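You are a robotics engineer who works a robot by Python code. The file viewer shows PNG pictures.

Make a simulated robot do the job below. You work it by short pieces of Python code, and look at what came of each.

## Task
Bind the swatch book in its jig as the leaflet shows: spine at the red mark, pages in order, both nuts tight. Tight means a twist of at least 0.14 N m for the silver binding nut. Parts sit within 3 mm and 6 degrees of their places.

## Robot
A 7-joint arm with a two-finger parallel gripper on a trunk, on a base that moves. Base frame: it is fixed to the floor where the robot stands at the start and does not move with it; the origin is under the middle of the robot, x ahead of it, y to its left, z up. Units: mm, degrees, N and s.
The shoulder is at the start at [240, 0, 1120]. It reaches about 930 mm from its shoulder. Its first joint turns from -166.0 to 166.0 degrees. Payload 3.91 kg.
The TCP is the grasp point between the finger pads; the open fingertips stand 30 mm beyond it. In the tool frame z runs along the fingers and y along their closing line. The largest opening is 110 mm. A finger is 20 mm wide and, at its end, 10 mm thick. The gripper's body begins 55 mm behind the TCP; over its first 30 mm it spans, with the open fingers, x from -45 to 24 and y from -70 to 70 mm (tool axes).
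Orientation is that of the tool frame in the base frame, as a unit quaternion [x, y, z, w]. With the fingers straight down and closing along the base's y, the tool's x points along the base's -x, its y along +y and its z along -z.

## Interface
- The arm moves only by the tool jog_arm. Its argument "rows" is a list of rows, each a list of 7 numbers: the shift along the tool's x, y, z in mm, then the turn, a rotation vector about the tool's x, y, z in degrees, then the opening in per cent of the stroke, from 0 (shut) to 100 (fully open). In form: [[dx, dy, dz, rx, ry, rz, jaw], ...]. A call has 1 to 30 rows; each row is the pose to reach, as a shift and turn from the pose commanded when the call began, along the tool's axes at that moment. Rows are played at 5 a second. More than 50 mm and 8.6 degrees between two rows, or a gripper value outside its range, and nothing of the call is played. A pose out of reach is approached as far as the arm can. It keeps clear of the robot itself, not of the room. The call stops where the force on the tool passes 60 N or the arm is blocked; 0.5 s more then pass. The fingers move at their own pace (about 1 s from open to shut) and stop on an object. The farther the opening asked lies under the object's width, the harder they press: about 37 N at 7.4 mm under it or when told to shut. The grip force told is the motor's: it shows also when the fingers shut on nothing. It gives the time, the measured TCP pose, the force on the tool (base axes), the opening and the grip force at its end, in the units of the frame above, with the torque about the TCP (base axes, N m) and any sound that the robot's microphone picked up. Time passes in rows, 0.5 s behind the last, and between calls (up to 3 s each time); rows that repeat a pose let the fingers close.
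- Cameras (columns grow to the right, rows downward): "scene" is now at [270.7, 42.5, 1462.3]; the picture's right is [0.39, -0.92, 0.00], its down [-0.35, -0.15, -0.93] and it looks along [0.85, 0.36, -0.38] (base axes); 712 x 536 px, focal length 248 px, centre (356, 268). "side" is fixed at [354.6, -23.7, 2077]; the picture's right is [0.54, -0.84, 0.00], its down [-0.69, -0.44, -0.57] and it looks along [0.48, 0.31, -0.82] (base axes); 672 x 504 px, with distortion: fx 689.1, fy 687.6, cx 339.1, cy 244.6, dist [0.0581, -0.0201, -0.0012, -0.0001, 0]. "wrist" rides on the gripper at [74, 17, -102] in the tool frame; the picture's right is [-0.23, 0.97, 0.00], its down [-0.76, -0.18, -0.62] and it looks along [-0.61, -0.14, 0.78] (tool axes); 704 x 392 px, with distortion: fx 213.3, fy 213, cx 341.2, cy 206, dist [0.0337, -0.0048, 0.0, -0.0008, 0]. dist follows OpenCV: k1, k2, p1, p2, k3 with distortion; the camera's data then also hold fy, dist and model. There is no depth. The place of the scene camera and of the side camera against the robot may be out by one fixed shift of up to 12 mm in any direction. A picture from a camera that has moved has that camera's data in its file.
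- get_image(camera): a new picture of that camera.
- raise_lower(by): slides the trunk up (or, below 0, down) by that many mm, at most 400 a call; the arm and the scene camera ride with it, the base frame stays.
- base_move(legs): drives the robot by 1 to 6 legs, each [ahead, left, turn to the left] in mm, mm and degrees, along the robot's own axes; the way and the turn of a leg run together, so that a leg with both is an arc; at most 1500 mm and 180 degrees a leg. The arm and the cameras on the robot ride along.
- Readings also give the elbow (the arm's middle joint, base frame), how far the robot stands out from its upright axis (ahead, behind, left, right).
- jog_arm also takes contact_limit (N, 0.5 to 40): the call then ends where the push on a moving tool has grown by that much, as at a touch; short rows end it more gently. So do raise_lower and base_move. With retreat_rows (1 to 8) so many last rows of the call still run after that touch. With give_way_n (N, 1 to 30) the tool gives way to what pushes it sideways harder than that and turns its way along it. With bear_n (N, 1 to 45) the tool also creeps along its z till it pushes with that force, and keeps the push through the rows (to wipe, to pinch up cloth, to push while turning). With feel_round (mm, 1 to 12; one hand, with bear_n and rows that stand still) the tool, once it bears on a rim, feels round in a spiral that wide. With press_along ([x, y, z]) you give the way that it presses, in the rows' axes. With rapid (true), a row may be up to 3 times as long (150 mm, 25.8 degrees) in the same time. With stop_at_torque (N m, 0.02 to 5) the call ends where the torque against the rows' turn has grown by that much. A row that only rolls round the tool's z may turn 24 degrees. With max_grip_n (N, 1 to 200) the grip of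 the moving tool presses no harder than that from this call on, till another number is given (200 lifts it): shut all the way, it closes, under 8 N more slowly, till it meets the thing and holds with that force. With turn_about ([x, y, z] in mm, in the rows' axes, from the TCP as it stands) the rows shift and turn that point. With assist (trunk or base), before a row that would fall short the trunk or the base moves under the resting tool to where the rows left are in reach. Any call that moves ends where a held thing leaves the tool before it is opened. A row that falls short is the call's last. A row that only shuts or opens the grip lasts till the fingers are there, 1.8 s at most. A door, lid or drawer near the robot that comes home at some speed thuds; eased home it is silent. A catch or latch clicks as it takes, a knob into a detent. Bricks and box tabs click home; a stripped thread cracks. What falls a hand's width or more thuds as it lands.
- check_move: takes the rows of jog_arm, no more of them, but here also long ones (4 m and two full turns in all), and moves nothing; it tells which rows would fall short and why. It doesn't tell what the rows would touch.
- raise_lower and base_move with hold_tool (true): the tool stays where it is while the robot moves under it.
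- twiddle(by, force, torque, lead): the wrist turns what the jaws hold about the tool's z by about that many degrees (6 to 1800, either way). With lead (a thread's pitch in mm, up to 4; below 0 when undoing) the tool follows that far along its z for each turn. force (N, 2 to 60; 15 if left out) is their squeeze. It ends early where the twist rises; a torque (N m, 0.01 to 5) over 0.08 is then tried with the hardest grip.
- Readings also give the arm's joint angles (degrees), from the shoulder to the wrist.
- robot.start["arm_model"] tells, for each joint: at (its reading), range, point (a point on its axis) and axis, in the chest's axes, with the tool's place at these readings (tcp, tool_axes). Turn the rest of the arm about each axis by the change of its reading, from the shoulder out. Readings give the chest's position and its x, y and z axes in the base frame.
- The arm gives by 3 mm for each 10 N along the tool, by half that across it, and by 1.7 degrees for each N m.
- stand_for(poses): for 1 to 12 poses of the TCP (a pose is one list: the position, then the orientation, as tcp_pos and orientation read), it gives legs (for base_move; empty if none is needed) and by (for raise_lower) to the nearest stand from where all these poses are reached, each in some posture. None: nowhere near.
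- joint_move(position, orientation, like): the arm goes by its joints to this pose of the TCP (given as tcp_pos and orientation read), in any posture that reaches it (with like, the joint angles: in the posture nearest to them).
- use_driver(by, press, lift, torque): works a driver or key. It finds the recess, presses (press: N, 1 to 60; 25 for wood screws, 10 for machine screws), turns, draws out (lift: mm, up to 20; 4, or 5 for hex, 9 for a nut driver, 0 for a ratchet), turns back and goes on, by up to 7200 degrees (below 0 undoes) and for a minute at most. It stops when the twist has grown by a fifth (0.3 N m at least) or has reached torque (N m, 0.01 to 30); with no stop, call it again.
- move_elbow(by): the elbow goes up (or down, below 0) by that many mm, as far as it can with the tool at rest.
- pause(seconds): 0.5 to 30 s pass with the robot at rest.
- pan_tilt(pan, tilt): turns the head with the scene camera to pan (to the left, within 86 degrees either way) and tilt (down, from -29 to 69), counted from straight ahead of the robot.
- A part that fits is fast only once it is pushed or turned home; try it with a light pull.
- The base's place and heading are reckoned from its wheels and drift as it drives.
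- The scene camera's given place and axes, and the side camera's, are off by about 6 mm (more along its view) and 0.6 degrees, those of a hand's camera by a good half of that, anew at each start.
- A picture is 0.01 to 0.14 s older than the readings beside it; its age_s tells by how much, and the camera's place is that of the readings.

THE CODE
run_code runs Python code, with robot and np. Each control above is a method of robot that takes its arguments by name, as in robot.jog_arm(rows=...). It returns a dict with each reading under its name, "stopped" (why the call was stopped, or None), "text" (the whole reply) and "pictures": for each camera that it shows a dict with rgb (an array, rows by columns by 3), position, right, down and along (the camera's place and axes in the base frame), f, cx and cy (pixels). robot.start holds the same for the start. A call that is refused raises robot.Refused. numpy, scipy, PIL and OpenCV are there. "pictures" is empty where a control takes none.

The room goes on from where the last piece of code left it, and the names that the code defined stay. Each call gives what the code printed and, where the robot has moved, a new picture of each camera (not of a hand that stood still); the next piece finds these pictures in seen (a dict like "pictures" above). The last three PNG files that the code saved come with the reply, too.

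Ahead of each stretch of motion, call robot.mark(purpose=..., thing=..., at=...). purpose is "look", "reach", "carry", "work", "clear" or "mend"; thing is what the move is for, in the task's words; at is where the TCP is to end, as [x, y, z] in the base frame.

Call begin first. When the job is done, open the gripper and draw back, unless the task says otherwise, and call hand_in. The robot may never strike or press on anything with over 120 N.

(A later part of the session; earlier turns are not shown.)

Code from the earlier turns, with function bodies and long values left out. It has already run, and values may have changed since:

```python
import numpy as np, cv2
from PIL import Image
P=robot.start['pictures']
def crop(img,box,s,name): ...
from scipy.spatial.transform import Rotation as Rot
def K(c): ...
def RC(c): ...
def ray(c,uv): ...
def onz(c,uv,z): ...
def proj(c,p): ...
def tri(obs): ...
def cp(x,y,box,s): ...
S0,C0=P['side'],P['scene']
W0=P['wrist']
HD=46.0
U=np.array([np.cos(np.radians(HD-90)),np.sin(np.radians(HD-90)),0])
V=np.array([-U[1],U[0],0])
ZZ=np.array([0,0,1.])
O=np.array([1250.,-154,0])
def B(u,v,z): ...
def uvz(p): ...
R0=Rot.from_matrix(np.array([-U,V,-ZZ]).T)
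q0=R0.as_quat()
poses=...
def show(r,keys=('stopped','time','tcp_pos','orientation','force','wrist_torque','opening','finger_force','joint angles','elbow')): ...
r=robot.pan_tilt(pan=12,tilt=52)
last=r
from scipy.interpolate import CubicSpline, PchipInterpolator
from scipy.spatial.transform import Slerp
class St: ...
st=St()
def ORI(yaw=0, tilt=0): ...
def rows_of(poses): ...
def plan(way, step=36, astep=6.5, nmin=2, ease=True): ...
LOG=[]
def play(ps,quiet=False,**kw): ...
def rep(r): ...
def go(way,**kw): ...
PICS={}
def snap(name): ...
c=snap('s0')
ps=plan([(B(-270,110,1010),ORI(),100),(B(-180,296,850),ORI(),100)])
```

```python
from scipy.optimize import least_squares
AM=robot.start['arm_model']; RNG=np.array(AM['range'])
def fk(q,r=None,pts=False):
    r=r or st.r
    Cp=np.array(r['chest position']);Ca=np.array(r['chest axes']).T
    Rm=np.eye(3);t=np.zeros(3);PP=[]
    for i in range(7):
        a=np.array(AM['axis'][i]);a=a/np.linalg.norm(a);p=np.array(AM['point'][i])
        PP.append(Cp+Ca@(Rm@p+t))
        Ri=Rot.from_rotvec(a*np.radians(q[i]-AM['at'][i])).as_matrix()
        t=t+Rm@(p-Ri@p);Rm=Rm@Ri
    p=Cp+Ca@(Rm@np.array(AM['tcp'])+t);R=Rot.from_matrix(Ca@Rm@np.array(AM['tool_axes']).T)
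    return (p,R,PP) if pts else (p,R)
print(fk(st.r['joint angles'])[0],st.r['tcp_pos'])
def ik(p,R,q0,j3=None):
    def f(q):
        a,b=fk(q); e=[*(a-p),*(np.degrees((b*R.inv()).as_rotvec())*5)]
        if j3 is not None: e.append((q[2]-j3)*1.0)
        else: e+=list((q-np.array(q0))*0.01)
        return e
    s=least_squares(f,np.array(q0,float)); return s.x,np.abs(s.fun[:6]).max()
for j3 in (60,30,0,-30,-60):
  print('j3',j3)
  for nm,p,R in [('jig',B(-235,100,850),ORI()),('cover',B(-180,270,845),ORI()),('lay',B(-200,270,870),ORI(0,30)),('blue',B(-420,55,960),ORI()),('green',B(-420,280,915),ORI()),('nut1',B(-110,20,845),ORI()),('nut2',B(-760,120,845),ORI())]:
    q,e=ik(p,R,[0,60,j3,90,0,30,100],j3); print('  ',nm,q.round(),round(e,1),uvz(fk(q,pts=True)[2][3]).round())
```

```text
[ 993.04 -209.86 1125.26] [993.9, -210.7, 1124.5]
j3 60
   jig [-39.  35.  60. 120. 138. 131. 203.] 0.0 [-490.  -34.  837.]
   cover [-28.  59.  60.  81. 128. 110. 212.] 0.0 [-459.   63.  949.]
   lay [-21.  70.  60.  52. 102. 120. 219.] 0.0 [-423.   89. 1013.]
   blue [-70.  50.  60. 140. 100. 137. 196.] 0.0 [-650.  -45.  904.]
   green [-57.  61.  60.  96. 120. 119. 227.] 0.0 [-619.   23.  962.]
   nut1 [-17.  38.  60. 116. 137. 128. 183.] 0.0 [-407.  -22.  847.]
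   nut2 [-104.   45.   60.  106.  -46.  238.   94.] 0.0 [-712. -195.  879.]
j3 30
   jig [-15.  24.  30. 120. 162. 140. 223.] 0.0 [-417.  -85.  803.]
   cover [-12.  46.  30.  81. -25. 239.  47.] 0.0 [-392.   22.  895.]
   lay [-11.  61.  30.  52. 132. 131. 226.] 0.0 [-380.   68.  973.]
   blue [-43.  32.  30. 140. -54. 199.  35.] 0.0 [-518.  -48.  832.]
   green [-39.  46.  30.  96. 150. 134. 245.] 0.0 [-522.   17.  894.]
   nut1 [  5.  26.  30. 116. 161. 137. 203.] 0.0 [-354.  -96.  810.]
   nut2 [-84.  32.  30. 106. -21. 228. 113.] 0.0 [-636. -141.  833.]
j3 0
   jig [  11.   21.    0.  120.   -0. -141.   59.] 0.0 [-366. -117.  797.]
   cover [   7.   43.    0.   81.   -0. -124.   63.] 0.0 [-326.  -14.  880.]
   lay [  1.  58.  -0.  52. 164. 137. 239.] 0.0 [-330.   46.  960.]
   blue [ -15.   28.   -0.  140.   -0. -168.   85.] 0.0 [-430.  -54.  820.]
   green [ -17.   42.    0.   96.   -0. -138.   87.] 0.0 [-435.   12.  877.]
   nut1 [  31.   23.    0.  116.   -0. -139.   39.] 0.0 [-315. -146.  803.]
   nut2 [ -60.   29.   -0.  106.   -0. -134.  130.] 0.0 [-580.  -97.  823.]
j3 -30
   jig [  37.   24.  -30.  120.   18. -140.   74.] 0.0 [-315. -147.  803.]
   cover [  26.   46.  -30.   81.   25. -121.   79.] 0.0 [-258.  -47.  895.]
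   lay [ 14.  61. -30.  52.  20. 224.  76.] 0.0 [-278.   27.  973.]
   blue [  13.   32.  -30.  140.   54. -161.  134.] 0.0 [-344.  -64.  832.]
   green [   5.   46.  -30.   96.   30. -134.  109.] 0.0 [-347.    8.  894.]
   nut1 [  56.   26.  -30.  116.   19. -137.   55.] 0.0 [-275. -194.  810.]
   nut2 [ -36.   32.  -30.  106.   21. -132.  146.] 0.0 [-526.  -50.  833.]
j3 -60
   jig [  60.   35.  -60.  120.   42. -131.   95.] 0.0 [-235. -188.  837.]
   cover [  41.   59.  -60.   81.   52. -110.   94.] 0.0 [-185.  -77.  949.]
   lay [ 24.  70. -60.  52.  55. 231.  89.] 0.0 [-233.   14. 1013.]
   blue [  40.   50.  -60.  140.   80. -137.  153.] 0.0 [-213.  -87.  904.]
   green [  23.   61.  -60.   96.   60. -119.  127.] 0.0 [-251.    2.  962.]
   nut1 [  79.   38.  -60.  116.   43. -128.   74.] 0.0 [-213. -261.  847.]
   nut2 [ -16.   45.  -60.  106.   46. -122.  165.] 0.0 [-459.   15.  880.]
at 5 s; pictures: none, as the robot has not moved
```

```python
def wrap(a): return (a+180)%360-180
def sols(p,R,j3):
    q,e=ik(p,R,[-50*np.sign(j3),100,j3,90,60,80,100],j3); q=wrap(q)
    q2=q.copy();q2[4]+=180;q2[5]*=-1;q2[6]+=180;q2=wrap(q2)
    return (q,q2) if q[5]>0 else (q2,q)
def marg(q): return min(np.min(q-RNG[:,0]),np.min(RNG[:,1]-q))
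T=[('jig',B(-235,100,850),ORI()),('cover',B(-180,270,845),ORI()),('lay',B(-200,270,870),ORI(0,30)),('blue',B(-420,55,1000),ORI()),('green',B(-420,280,915),ORI()),('nut1',B(-110,20,845),ORI()),('nut2',B(-760,120,845),ORI())]
for j3 in (80,100,120,140,-100,-120,-140):
  print('j3',j3)
  for nm,p,R in T:
    a,b=sols(p,R,j3); print('  %6s'%nm,a.round(),round(marg(a)),b[4:].round(),round(marg(b)),uvz(fk(a,pts=True)[2][3]).round())
```

```text
j3 80
     jig [ -49.   56.   80.  120.  117.  114. -173.] -1 [ -63. -114.    7.] 1 [-563.   26.  923.]
   cover [ -33.   73.   80.   81.  109.   97. -155.] 17 [-71. -97.  25.] 18 [-492.   90. 1020.]
     lay [ -24.   78.   80.   52.   82.  110. -141.] 5 [ -98. -110.   39.] 5 [-439.  101. 1054.]
    blue [ -87.  107.   80.  138.   71.   84. -162.] 9 [-109.  -84.   18.] 9 [-751.  -89. 1234.]
   green [ -64.   79.   80.   96.  100.  101. -140.] 14 [ -80. -101.   40.] 14 [-670.   26. 1058.]
    nut1 [-27.  58.  80. 116. 117. 111. 169.] 3 [ -63. -111.  -11.] 4 [-451.   55.  933.]
    nut2 [-112.   64.   80.  106.  114.  106.  -98.] 9 [ -66. -106.   82.] 9 [-776. -232.  967.]
j3 100
     jig [-49.  89. 100. 120.  96.  82. 178.] -6 [-84. -82.  -2.] 27 [-592.   78. 1110.]
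   cover [ -33.   90.  100.   81.   89.   80. -158.] 14 [-91. -80.  22.] 34 [-495.  104. 1112.]
     lay [ -24.   88.  100.   52.   63.  101. -138.] 14 [-117. -101.   42.] 14 [-439.  106. 1102.]
    blue [ -87.  156.  100.  138.   35.   43. -129.] -32 [-145.  -43.   51.] -32 [-574. -164. 1448.]
   green [ -64.  101.  100.   96.   80.   79. -140.] 23 [-100.  -79.   40.] 23 [-670.   26. 1182.]
    nut1 [-27.  89. 100. 116.  96.  82. 160.] 12 [-84. -82. -20.] 31 [-457.  107. 1106.]
    nut2 [-112.   89.  100.  106.   93.   81. -104.] 34 [-87. -81.  76.] 34 [-810. -233. 1111.]
j3 120
     jig [-39. 117. 120. 120.  77.  52. 180.] -8 [-103.  -52.   -0.] 7 [-524.   66. 1270.]
   cover [ -28.  105.  120.   81.   69.   64. -155.] 17 [-111.  -64.   25.] 19 [-464.   99. 1196.]
     lay [ -21.   97.  120.   52.   44.   94. -132.] 21 [-136.  -94.   48.] 21 [-423.  105. 1147.]
    blue [ -72.  169.  120.  138.   16.   37. -111.] -45 [-164.  -37.   69.] -45 [-497. -178. 1471.]
   green [ -57.  119.  120.   96.   60.   61. -133.] 5 [-120.  -61.   47.] 5 [-619.   23. 1279.]
    nut1 [-17. 115. 120. 116.  77.  54. 162.] 9 [-103.  -54.  -18.] 9 [-401.   77. 1257.]
    nut2 [-104.  112.  120.  106.   74.   57. -101.] 12 [-106.  -57.   79.] 12 [-785. -188. 1239.]
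j3 140
     jig [ -24.  132.  140.  120.   58.   34. -169.] -8 [-122.  -34.   11.] -8 [-443.   31. 1343.]
   cover [ -18.  116.  140.   81.   47.   52. -146.] 7 [-133.  -52.   34.] 7 [-413.   81. 1252.]
     lay [ -15.  104.  140.   52.   25.   88. -125.] 7 [-155.  -88.   55.] 7 [-394.   98. 1181.]
    blue [ -53.  173.  140.  138.    8.   36. -103.] -49 [-172.  -36.   77.] -49 [-470. -181. 1474.]
   green [ -46.  130.  140.   96.   40.   50. -122.] -6 [-140.  -50.   58.] -6 [-554.   20. 1332.]
    nut1 [ -3. 130. 140. 116.  57.  36. 173.] -6 [-123.  -36.   -7.] -6 [-339.   19. 1330.]
    nut2 [-91. 126. 140. 106.  53.  41. -90.] -2 [-127.  -41.   90.] -2 [-733. -132. 1308.]
j3 -100
     jig [ 131.  -56. -100.  120.  117.  114. -173.] -1 [ -63. -114.    7.] 1 [-563.   26.  923.]
   cover [  47.   90. -100.   81.  -89.   80.  -76.] 34 [ 91. -80. 104.] 34 [-131.  -83. 1112.]
     lay [ -13.   81. -100.  -29.  -95.  111. -129.] -31 [  85. -111.   51.] -31 [-439.  102. 1058.]
    blue [-135. -134. -100. -116.  129.   65.  -52.] -118 [-51. -65. 128.] -118 [-203. -179. 1374.]
   green [  30.  101. -100.   96.  -80.   79.  -46.] 23 [100. -79. 134.] 23 [-200.   -0. 1182.]
    nut1 [  88.   89. -100.  116.  -96.   82.  -82.] 31 [ 84. -82.  98.] 31 [ -98. -337. 1106.]
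    nut2 [ 161.  -88. -100.  -83.   89.   80.   -8.] -85 [-91. -80. 172.] -85 [-404.  104. 1113.]
j3 -120
     jig [  60.  117. -120.  120.  -77.   52.  -62.] 7 [103. -52. 118.] 7 [-131. -171. 1270.]
   cover [  41.  105. -120.   81.  -69.   64.  -80.] 19 [111. -64. 100.] 19 [-154.  -60. 1196.]
     lay [  24.   97. -120.   52.  -64.  102.  -88.] 13 [ 116. -102.   92.] 13 [-222.   25. 1147.]
    blue [-145. -151. -120. -116.  149.   53.  -68.] -118 [-31. -53. 112.] -118 [-303. -189. 1445.]
   green [  23.  119. -120.   96.  -60.   61.  -53.] 5 [120. -61. 127.] 5 [-250.    3. 1279.]
    nut1 [  79.  115. -120.  116.  -77.   54.  -84.] 9 [103. -54.  96.] 9 [-115. -277. 1257.]
    nut2 [ -16.  112. -120.  106.  -74.   57.    0.] 12 [ 106.  -57. -180.] -8 [-453.   87. 1239.]
j3 -140
     jig [  45.  132. -140.  120.  -58.   34.  -73.] -8 [122. -34. 107.] -8 [-200. -116. 1343.]
   cover [  32.  116. -140.   81.  -47.   52.  -89.] 7 [133. -52.  91.] 7 [-198.  -30. 1252.]
     lay [  18.  104. -140.   52.  -46.   94.  -94.] 7 [134. -94.  86.] 7 [-248.   40. 1181.]
    blue [  24.  173. -140.  138.   -8.   36.  -88.] -49 [172. -36.  92.] -49 [-415. -186. 1474.]
   green [  11.  130. -140.   96.  -40.   50.  -65.] -6 [140. -50. 115.] -6 [-315.    6. 1332.]
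    nut1 [  64.  130. -140.  116.  -57.   36.  -95.] -6 [123. -36.  85.] -6 [-159. -204. 1330.]
    nut2 [ -29.  126. -140.  106.  -53.   41.  -10.] -2 [127. -41. 170.] -2 [-518.   47. 1308.]
at 5 s; pictures: none, as the robot has not moved
```

```python
R0=Rot.from_matrix(np.array([U,-V,-ZZ]).T)
ps=plan([(B(-200,70,1020),ORI(),90)],astep=7.5)
print(len(ps));ck=robot.check_move(rows=rows_of(ps))['text'];print(ck)
def up(c,name,s=2,box=(0,0,704,392)): crop(c['rgb'],box,s,name)
if 'would fall short' not in ck or 'none' in ck.lower():
    robot.mark(purpose='reach',thing='back cover of the swatch book',at=[float(x) for x in B(-205,275,845)])
    play(ps); c=snap('a1'); up(c,'a.png')
```

```text
17
every row is in reach
t 8.5 stop None | uvz [-200.84   69.49 1021.  ] cmd [-200.   70. 1020.] oriErr [-0.   -0.   -0.16] F [-0.49  0.5  -0.1 ] T [-0.02  0.02 -0.03] open 99.7 grip 0.2 q [-45.1, 104.8, 81.5, 119.9, 73.0, 89.8, -6.1] elb [-561.   74. 1219.]
    ["joints allow a turn about the tool's z of: [180.0, -170.0]"]
at 9 s; pictures: scene, wrist, side, a.png
```

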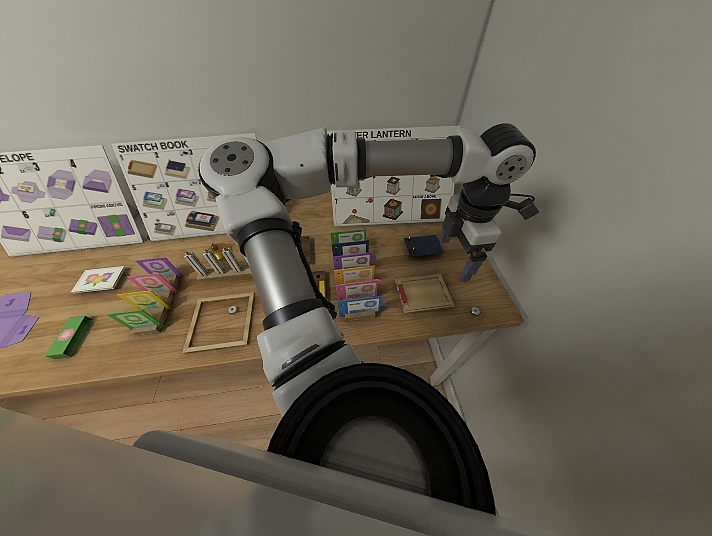

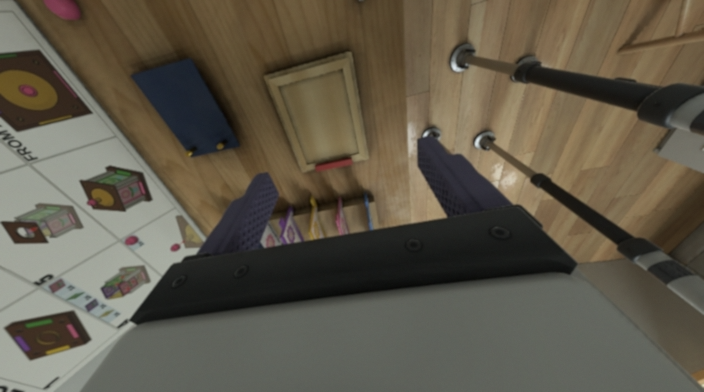

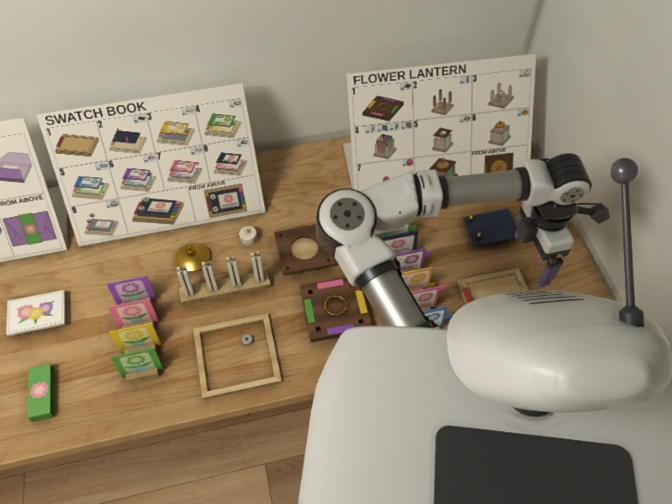

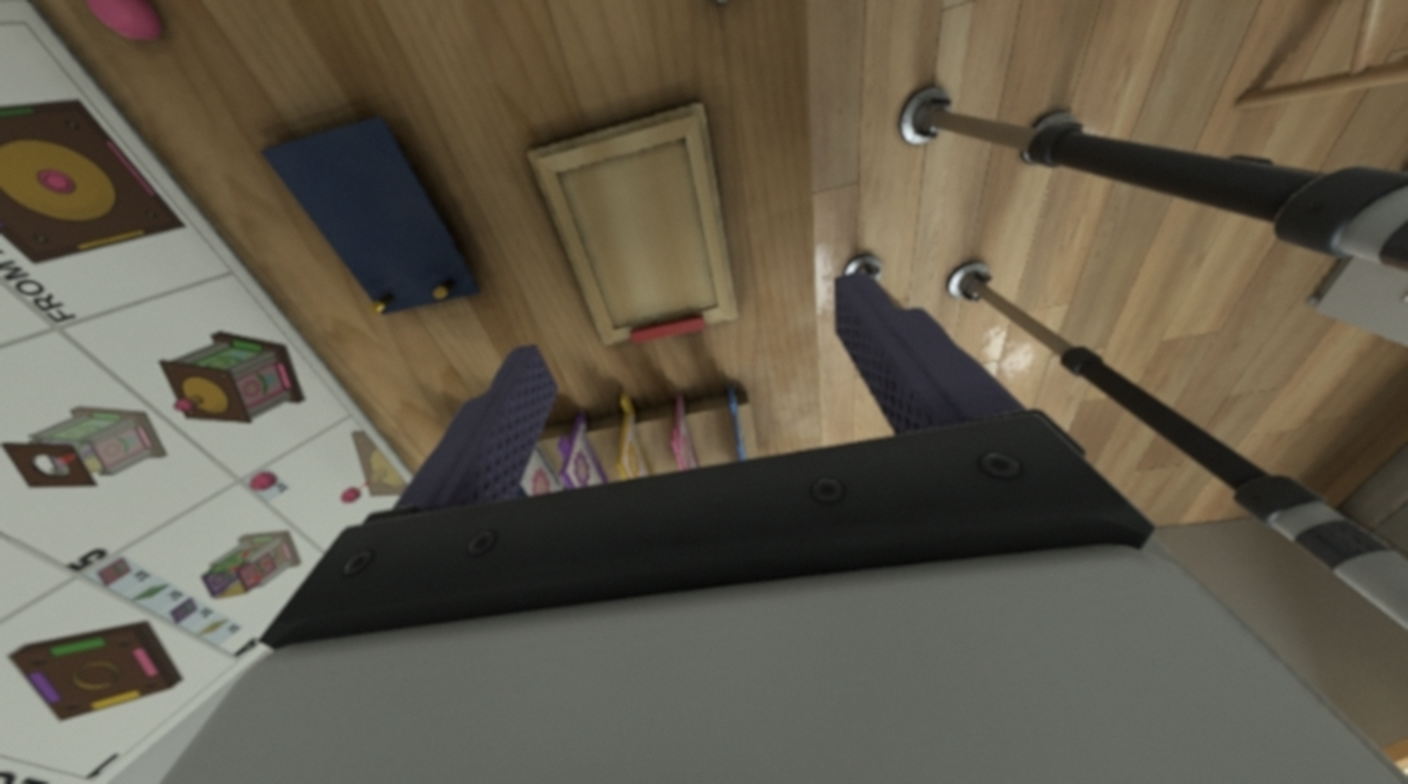

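```python
from PIL import ImageDraw
import io,contextlib
def snap(name,n=4,cam='wrist'):
    ims=[]
    for i in range(n):
        r=robot.get_image(camera=cam); ims.append(np.asarray(r['pictures'][cam]['rgb'],float))
    c=dict(r['pictures'][cam]); c['rgb']=np.clip(np.mean(ims,0),0,255).astype(np.float32)
    c['tcp']=np.array(st.r['tcp_pos'],float); c['q']=np.array(st.r['orientation']); c['open']=st.r['opening']; c['cmd']=(st.p.copy(),st.R); c['joints']=st.r['joint angles'];PICS[name]=c; return c
def ortho(c,u0,u1,v0,v1,z,s=4,grid=20,gain=1.0,raw=False):
    us=u0+(np.arange(int((u1-u0)*s))+.5)/s; vs=v1-(np.arange(int((v1-v0)*s))+.5)/s
    uu,vv=np.meshgrid(us,vs); Pw=O+uu.reshape(-1,1)*U+vv.reshape(-1,1)*V+z*ZZ
    q=(Pw-np.array(c['position']))@RC(c); x=q[:,0]/q[:,2];y=q[:,1]/q[:,2]; k=np.array(c.get('dist',np.zeros(5)),float);r2=x*x+y*y
    g=1+k[0]*r2+k[1]*r2*r2; xd=x*g+2*k[2]*x*y+k[3]*(r2+2*x*x); yd=y*g+k[2]*(r2+2*y*y)+2*k[3]*x*y
    mx=(c['f']*xd+c['cx']);my=(c.get('fy',c['f'])*yd+c['cy']); bad=(q[:,2]<1)|(r2>5); mx[bad]=-99
    im=cv2.remap(np.asarray(c['rgb'],np.float32),mx.reshape(uu.shape).astype(np.float32),my.reshape(uu.shape).astype(np.float32),cv2.INTER_CUBIC)
    if raw: return im
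    im=Image.fromarray(np.clip(im*gain,0,255).astype(np.uint8)); d=ImageDraw.Draw(im,'RGBA')
    if grid:
        for u in np.arange(np.ceil(u0/grid)*grid,u1,grid): x=(u-u0)*s; d.line([(x,0),(x,im.height)],fill=(0,255,255,70)); d.text((x+2,2),str(int(u)),fill=(255,255,255,255))
        for v in np.arange(np.ceil(v0/grid)*grid,v1,grid): y=(v1-v)*s; d.line([(0,y),(im.width,y)],fill=(0,255,255,70)); d.text((2,y+2),str(int(v)),fill=(255,255,255,255))
    return im
def hcat(ims,name):
    w=sum(i.width for i in ims);h=max(i.height for i in ims);o=Image.new('RGB',(w,h));x=0
    for i in ims:o.paste(i,(x,0));x+=i.width
    o.save(name)
c=snap('a1',6); sc=snap('sc1',6,'scene'); sd=snap('sd1',6,'side')
ortho(c,-400,-60,-40,380,812,s=2.6,gain=1.4).save('a.png')
ortho(sc,-520,-60,-40,380,812,s=2.6,gain=1.2).save('b.png')
print(c['position'],c['right'],c['down'],c['along'],st.r['tcp_pos'],st.r['orientation'])
```

```text
[1195.5  -27.7 1122.9] [-0.84 -0.54 -0.  ] [-0.42  0.66  0.62] [-0.34  0.53 -0.78] [1153.8, 35.5, 1021.0] [0.927, -0.376, 0.0, 0.0]
at 9 s; pictures: a.png, b.png
```

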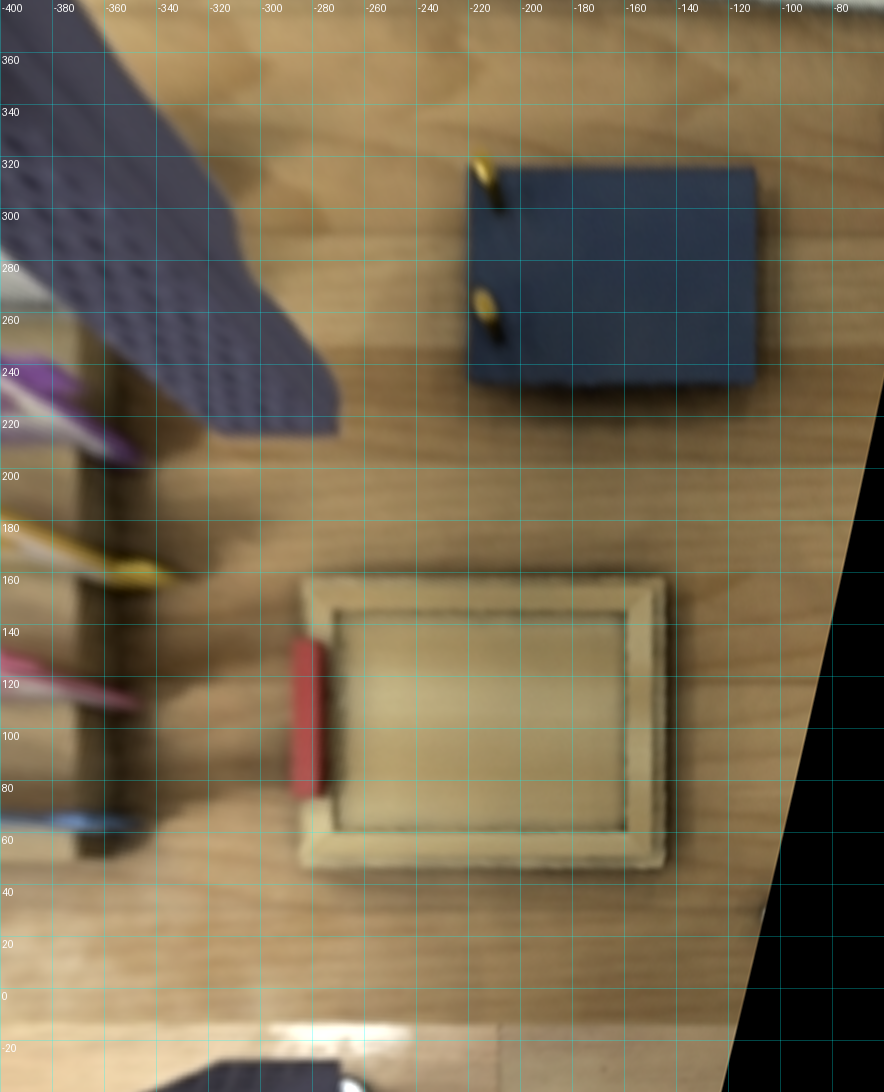

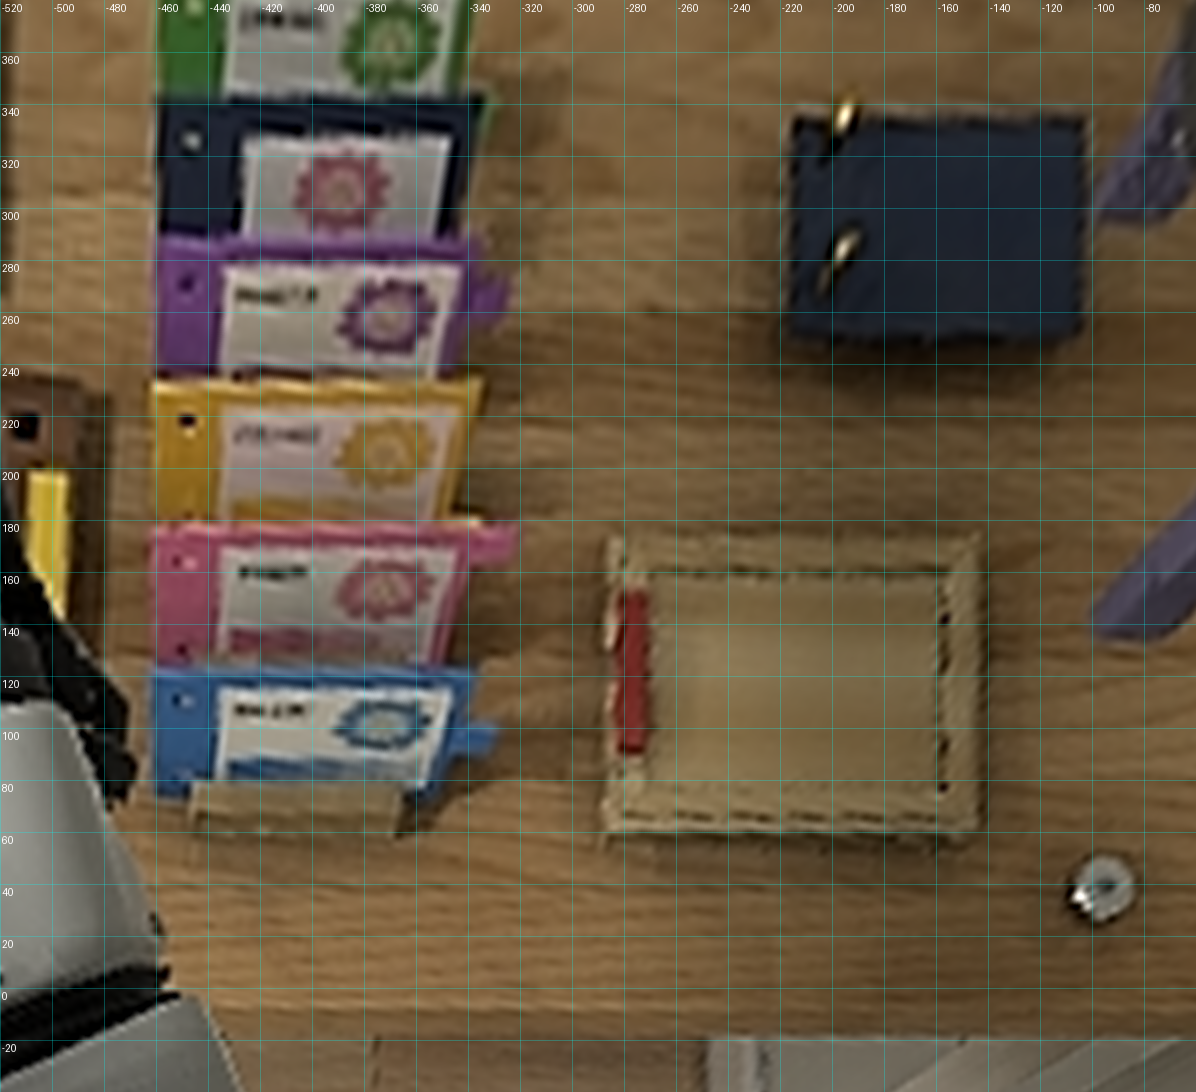

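```python
go([(B(-182,268,915),ORI(),92)])
c=snap('a2',6); up(c,'a.png')
ortho(c,-330,-80,120,380,815,s=4,gain=1.4).save('b.png')
```

```text
t 11.1 stop None | uvz [-182.38  268.18  913.1 ] cmd [-182.  268.  915.] oriErr [0.04 0.11 0.21] F [-0.07  0.07  0.9 ] T [-0.03  0.   -0.01] open 101.0 grip 0.0 q [-34.4, 94.8, 95.4, 82.7, 84.6, 85.3, 21.6] elb [-505.  104. 1149.]
    ["joints allow a turn about the tool's z of: [150.0, -190.0]"]
at 11 s; pictures: scene, wrist, side, a.png, b.png
```

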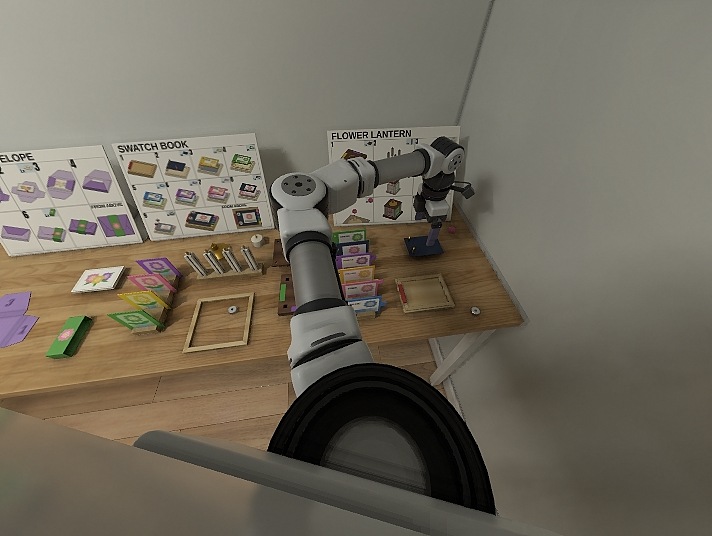

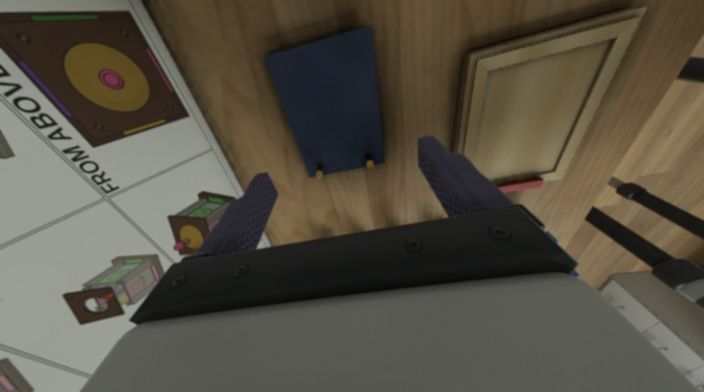

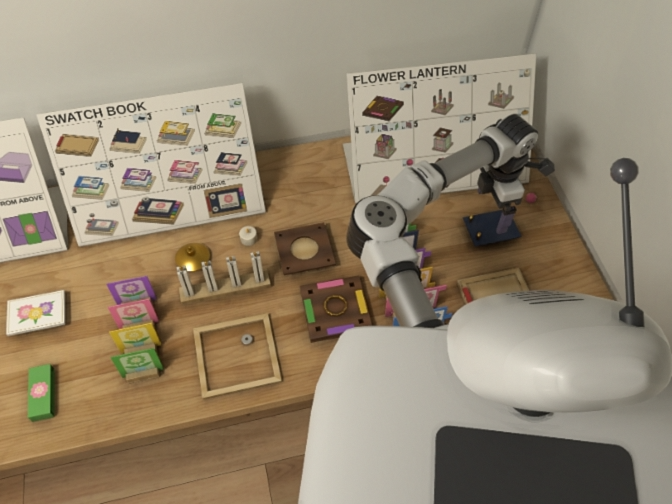

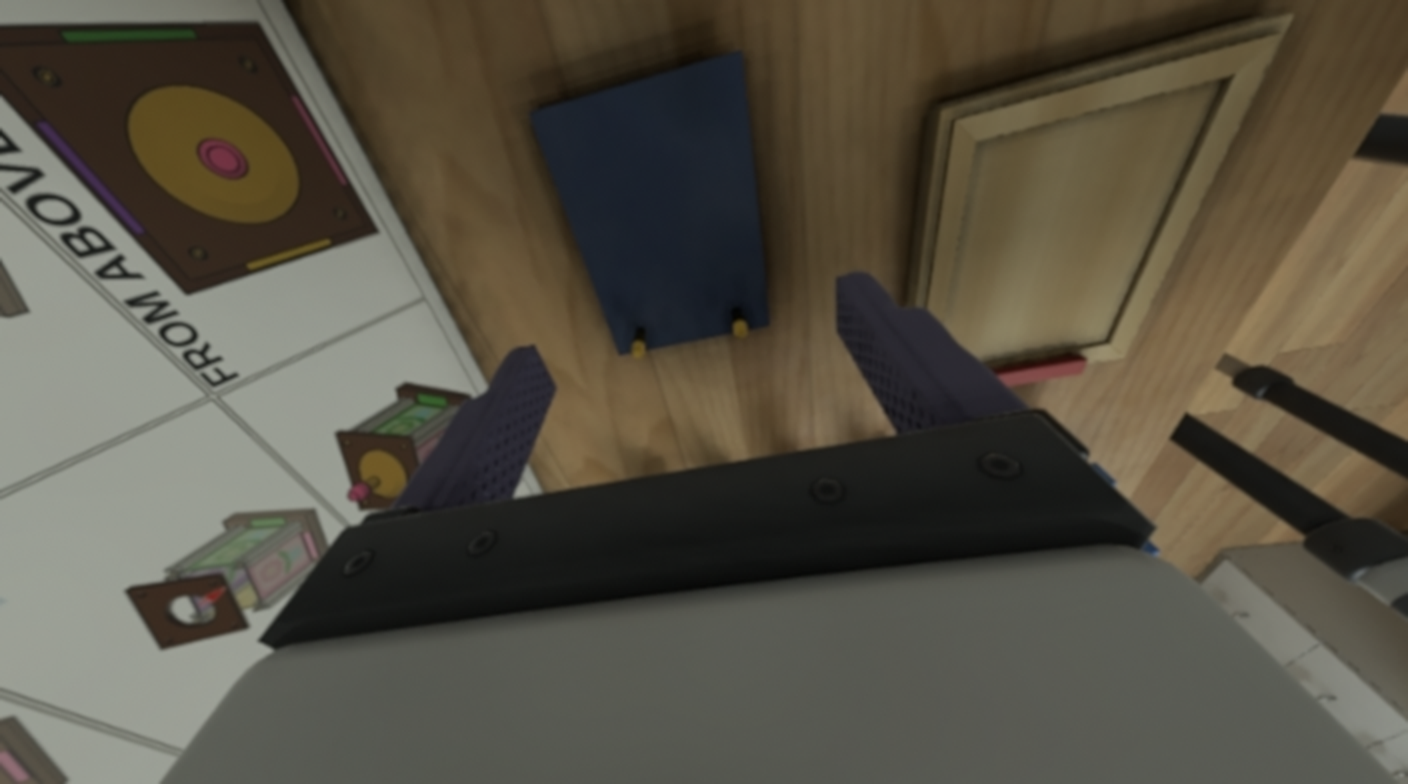

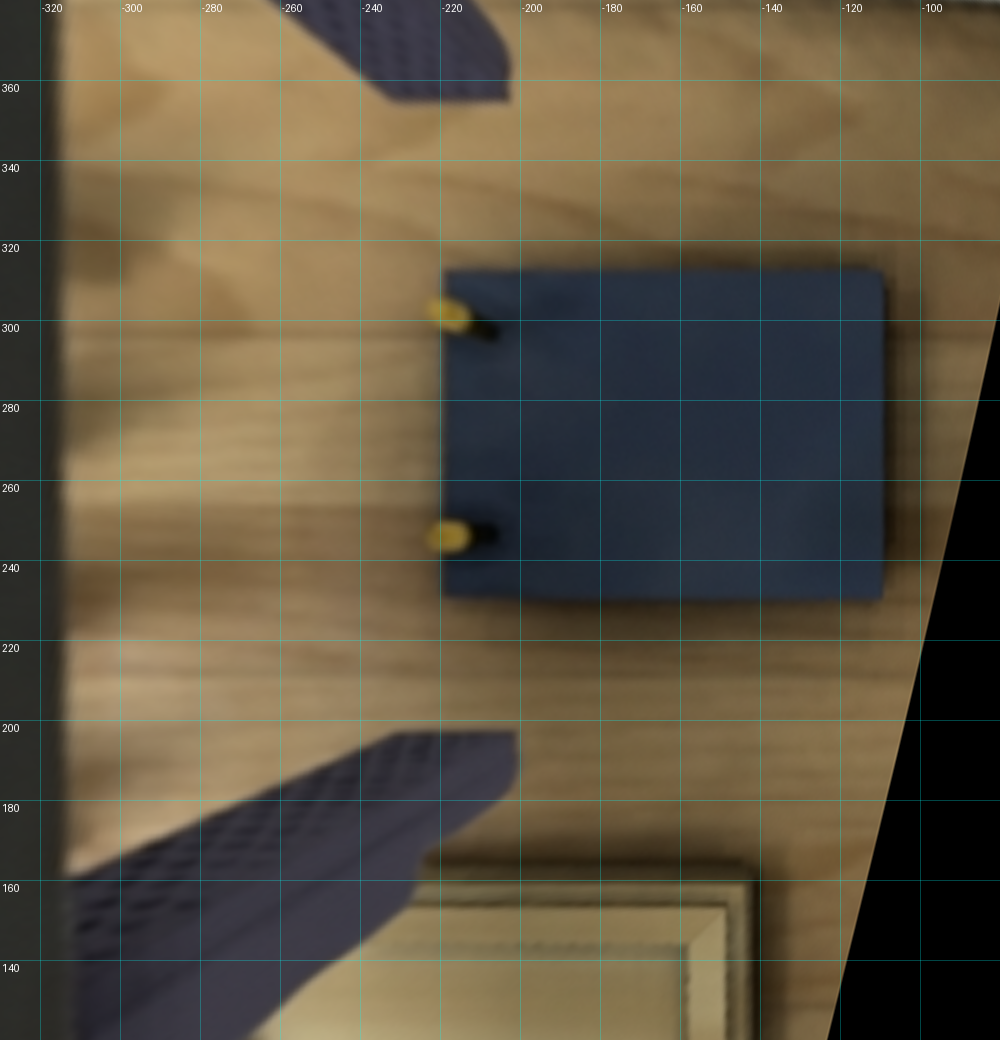

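```python
a1,a2=PICS['a1'],PICS['a2']
print(uvz(a1['position']),uvz(a2['position']))
# table height by matching wood grain
def ncc(a,b):
    a=a.mean(2);b=b.mean(2);a=a-cv2.GaussianBlur(a,(0,0),10);b=b-cv2.GaussianBlur(b,(0,0),10);return (a*b).sum()/np.sqrt((a*a).sum()*(b*b).sum())
for box in [(-190,-120,175,215),(-190,-110,330,365),(-270,-232,235,340),(-135,-118,130,210)]:
    zs=np.arange(790,815,.5);sc_=[ncc(ortho(a1,*box,z,2,raw=True),ortho(a2,*box,z,2,raw=True)) for z in zs];print(box,zs[np.argmax(sc_)],max(sc_))
hcat([ortho(a1,-300,-130,35,175,812,s=5,grid=10,gain=1.4),ortho(a2,-300,-130,35,175,812,s=5,grid=10,gain=1.5)],'a.png')
def g(c,k=2.0): d=dict(c); d['rgb']=np.clip(c['rgb']*k,0,255); return d
crop(g(a2)['rgb'],(290,130,410,200),10,'b.png'); crop(g(a1)['rgb'],(160,110,280,180),10,'c.png')
```

```text
[-126.94   52.99 1122.9 ] [-108.91  251.41 1016.9 ]
(-190, -120, 175, 215) 800.5 0.8881865
(-190, -110, 330, 365) 799.5 0.896806
(-270, -232, 235, 340) 800.5 0.9274317
(-135, -118, 130, 210) 800.5 0.6497426
at 11 s; pictures: a.png, b.png, c.png
```

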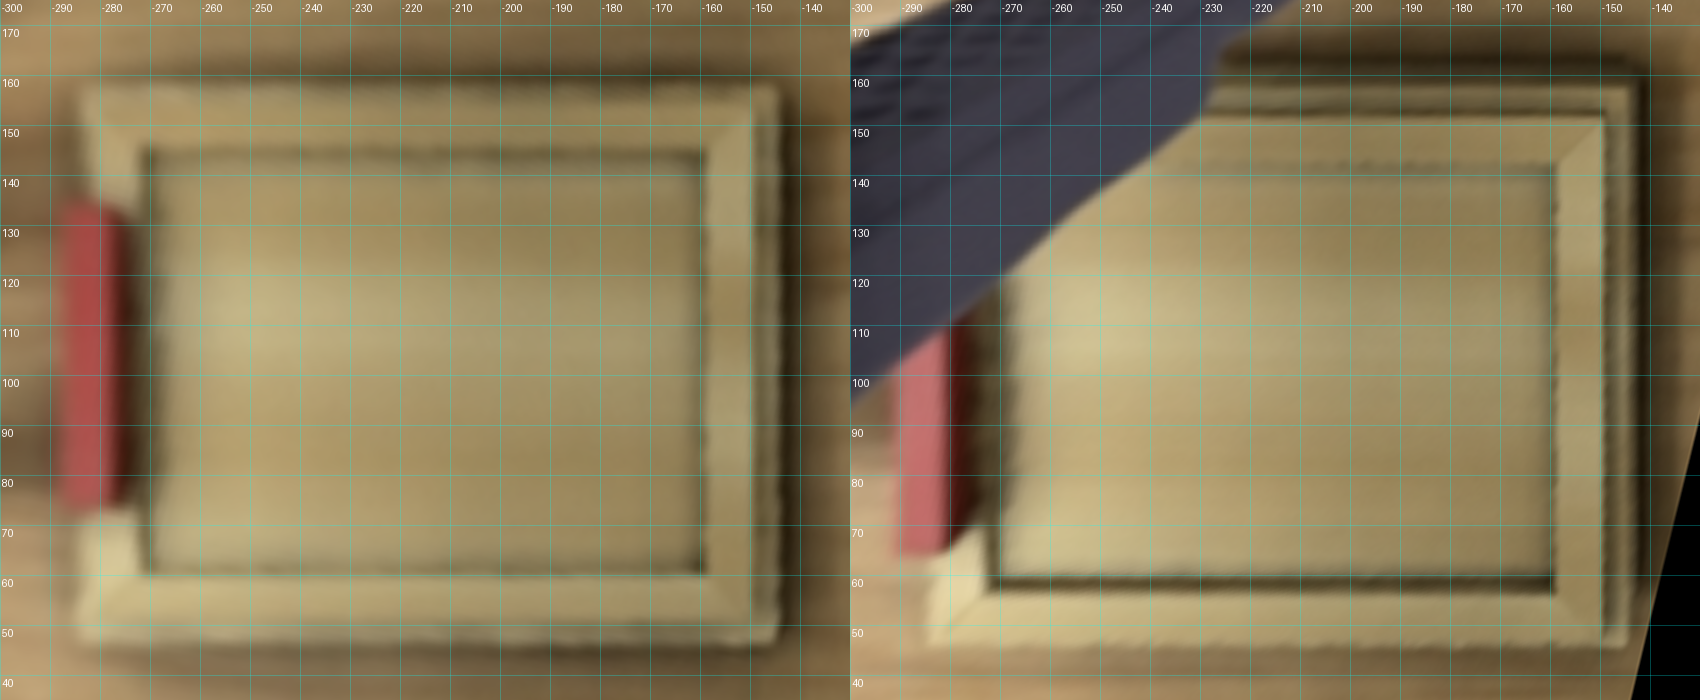

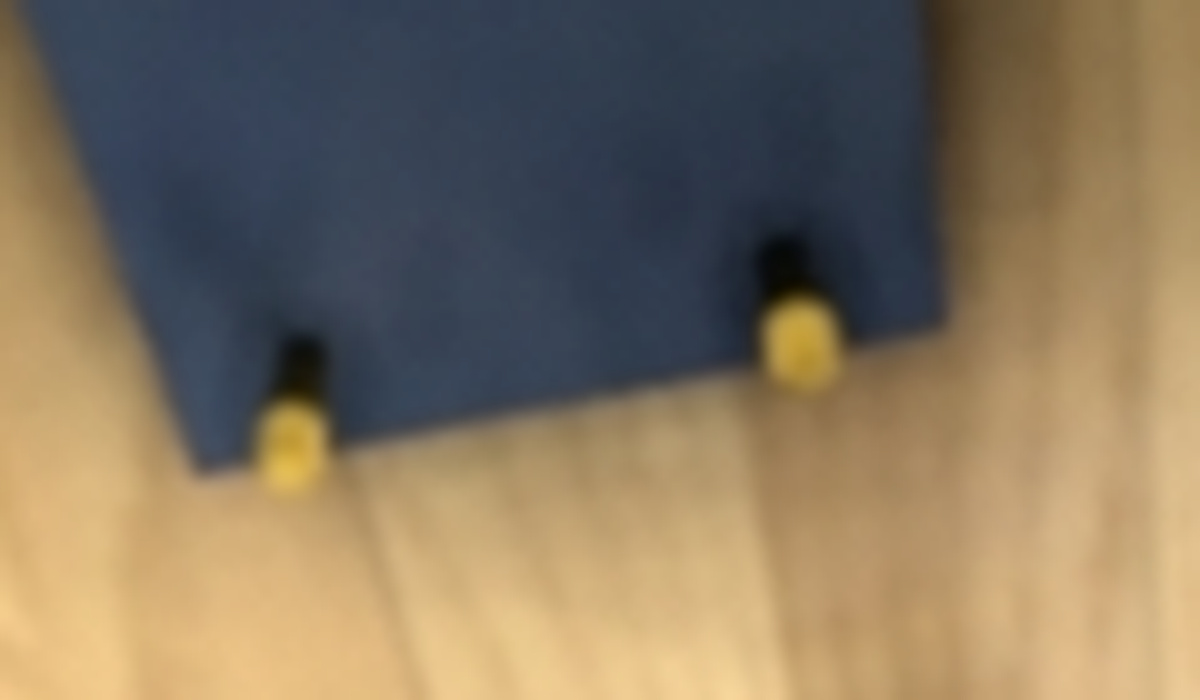

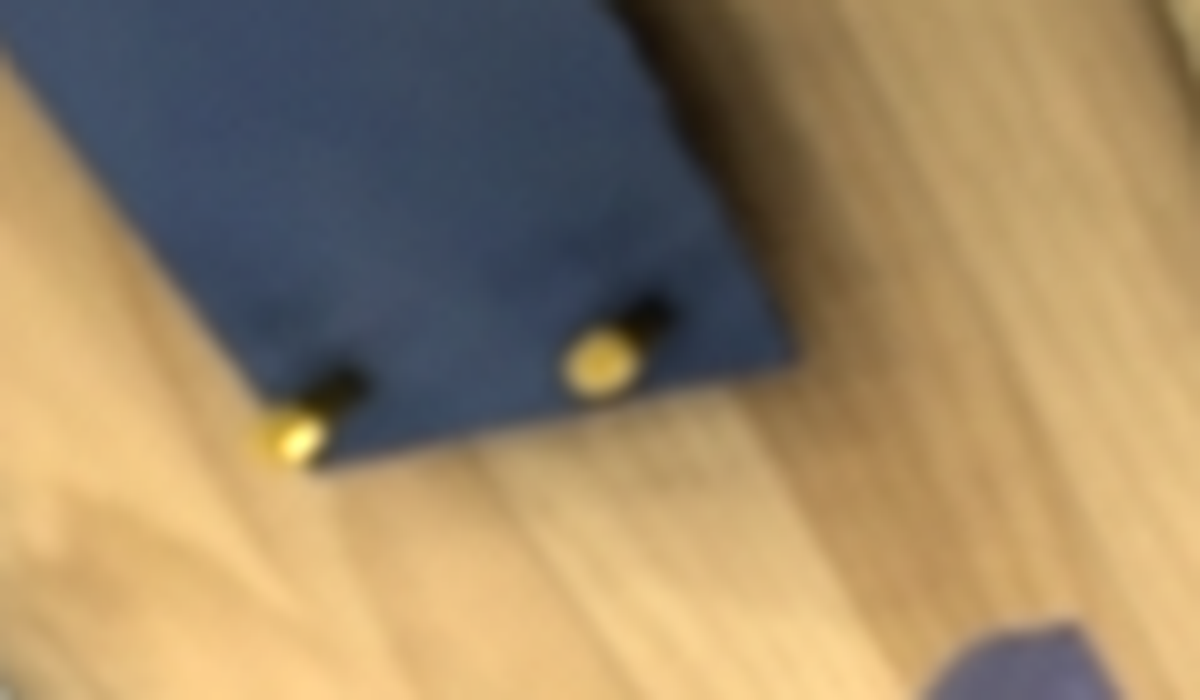

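```python
def sample(c,Pw):
    uv=proj(c,Pw).reshape(-1,2).astype(np.float32)
    return cv2.remap(np.asarray(c['rgb'],np.float32),uv[:,0].reshape(1,-1),uv[:,1].reshape(1,-1),cv2.INTER_CUBIC)[0]
def edge(c,axis,pos,lo,hi,z,half=3.0,gam=2.2,nseg=4,w=None,verbose=False):
    # edge at axis ('u' or 'v') = pos, running from lo to hi along the other axis, on plane z; gives position at the middle and slope in degrees
    t=np.arange(-half,half+.01,.1);res=[];mids=[]
    bs=np.linspace(lo,hi,nseg+1)
    for a,b in zip(bs[:-1],bs[1:]):
        al=np.linspace(a,b,14);tt,aa=np.meshgrid(pos+t,al)
        uu,vv=(tt,aa) if axis=='u' else (aa,tt)
        Pw=O+uu.reshape(-1,1)*U+vv.reshape(-1,1)*V+z*ZZ
        s=(np.clip(sample(c,Pw),0,255)/255)**gam; s=s.reshape(len(al),len(t),3).mean(0)
        ww=np.array(w,float) if w is not None else s[-8:].mean(0)-s[:8].mean(0)
        d=np.gradient(cv2.GaussianBlur((s@ww).reshape(1,-1).astype(np.float64),(0,0),2)[0]); i=np.argmax(d[3:-3])+3
        m=d>0.5*d[i]; l=i
        while l>0 and m[l-1]: l-=1
        h=i
        while h<len(d)-1 and m[h+1]: h+=1
        k=d[l:h+1]-0.5*d[i]; res.append(pos+(t[l:h+1]*k).sum()/k.sum()); mids.append((a+b)/2)
    if verbose: print(np.round(res,2))
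    if nseg==1: return round(res[0],2),0
    pf=np.polyfit(np.array(mids)-(lo+hi)/2,res,1); return round(pf[1],2),round(np.degrees(pf[0])*(1 if axis=='v' else -1),2)
for gam in (1,2.2):
  print('gam',gam)
  for nm,c in (('a1',a1),('a2',a2)):
    z=815.9
    print(nm,'cover far',edge(c,'v',312.3,-195,-115,z,gam=gam),'near',edge(c,'v',230.6,-212,-115,z,gam=gam),'left',edge(c,'u',-219,255,292,z,gam=gam),'right',edge(c,'u',-109.5,236,308,z,gam=gam))
  zt=a2['position'][2]-130
  print('fing far',edge(a2,'v',318,-186,-172,zt,gam=gam,nseg=2),'near',edge(a2,'v',216.5,-186,-172,zt,gam=gam,nseg=2),'side',edge(a2,'u',-169,318.5,322,zt,gam=gam,nseg=1),edge(a2,'u',-168,212,216,zt,gam=gam,nseg=1))
print('jig near inner',edge(a2,'v',60.2,-265,-165,815.7,half=2,w=[-1,-1,-1],verbose=True),'far outer',edge(a2,'v',153.8,-222,-155,815.7,half=2,w=[-1,-1,-1],verbose=True))
print('a1 near inner',edge(a1,'v',60.2,-265,-165,815.7,half=2.5,w=[-1,-1,-1],verbose=True),'far inner',edge(a1,'v',144.2,-265,-165,815.7,half=2.5,w=[1,1,1],verbose=True))
for c in (a1,a2): print('right inner',edge(c,'u',-158.2,66,138,815.7,half=2.5,w=[1,1,1],verbose=True))
print('left inner',edge(a1,'u',-270.2,62,72,815.7,half=2.5,w=[-1,-1,-1],nseg=1),edge(a1,'u',-270.2,134,142,815.7,half=2.5,w=[-1,-1,-1],nseg=1),edge(a2,'u',-270.2,62,69,815.7,half=2.5,w=[-1,-1,-1],nseg=1))
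Rt=Rot.from_matrix(RC(a2))*Rot.from_matrix(RC(W0)).inv()*Rot.from_quat([0,1,0,0])
print('tool from cam',np.degrees((Rt*R0.inv()).as_rotvec()),uvz(a2['position']-Rt.apply([74,17,-102])))
```

```text
gam 1
a1 cover far (np.float64(312.46), np.float64(-0.07)) near (np.float64(230.4), np.float64(0.02)) left (np.float64(-218.98), np.float64(-1.07)) right (np.float64(-109.48), np.float64(-0.41))
a2 cover far (np.float64(312.54), np.float64(0.08)) near (np.float64(230.12), np.float64(0.1)) left (np.float64(-218.91), np.float64(-0.25)) right (np.float64(-109.17), np.float64(0.01))
fing far (np.float64(317.72), np.float64(0.07)) near (np.float64(216.57), np.float64(0.62)) side (np.float64(-169.22), 0) (np.float64(-168.05), 0)
gam 2.2
a1 cover far (np.float64(312.98), np.float64(-0.27)) near (np.float64(231.06), np.float64(0.05)) left (np.float64(-219.51), np.float64(-0.08)) right (np.float64(-109.6), np.float64(-1.29))
a2 cover far (np.float64(312.98), np.float64(-0.07)) near (np.float64(230.11), np.float64(0.22)) left (np.float64(-219.33), np.float64(-0.28)) right (np.float64(-109.42), np.float64(0.01))
fing far (np.float64(317.46), np.float64(0.2)) near (np.float64(216.77), np.float64(0.48)) side (np.float64(-168.99), 0) (np.float64(-167.9), 0)
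[59.64 59.6  59.55 59.44]
[153.14 153.18 153.19 153.23]
jig near inner (np.float64(59.56), np.float64(-0.15)) far outer (np.float64(153.19), np.float64(0.1))
[59.27 59.3  59.37 59.45]
[144.9  144.88 144.71 144.6 ]
a1 near inner (np.float64(59.35), np.float64(0.14)) far inner (np.float64(144.77), np.float64(-0.24))
[-158.08 -158.17 -157.81 -158.04]
right inner (np.float64(-158.03), np.float64(-0.16))
[-157.67 -157.54 -157.46 -157.48]
right inner (np.float64(-157.54), np.float64(-0.21))
left inner (np.float64(-270.95), 0) (np.float64(-270.66), 0) (np.float64(-270.46), 0)
tool from cam [ 0.05 -0.03  0.2 ] [-183.    268.24  914.94]
at 11 s; pictures: none, as the robot has not moved
```

```python
def mark(p,t,at): robot.mark(purpose=p,thing=t,at=[round(float(x),1) for x in at])
tg=B(-186,272.5,840.3)
mark('reach','back cover of the swatch book',tg)
ps=plan([(B(-186,272.5,865),ORI(),88),(tg,ORI(),86)],step=22)
ps+=[(tg,ORI(),86),(tg,ORI(),60)]
play(ps,max_grip_n=16)
c=snap('g0',5); up(g(c,1.5),'a.png',3,(150,0,560,260))
print(uvz(c['position']))
```

```text
t 14.3 stop None | uvz [-188.08  273.51  840.8 ] cmd [-186.   272.5  840.3] oriErr [0.19 0.17 0.21] F [0.64 0.34 0.5 ] T [-0.   -0.01  0.01] open 81.5 grip 14.0 q [-33.9, 89.2, 100.3, 80.7, 89.1, 79.9, 22.7] elb [-499.  102. 1110.]
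    ['mean force: [0.05, -0.18, -0.14]', "joints allow a turn about the tool's z of: [140.0, -190.0]"]
[-113.76  256.87  941.9 ]
at 14 s; pictures: scene, wrist, side, a.png
```

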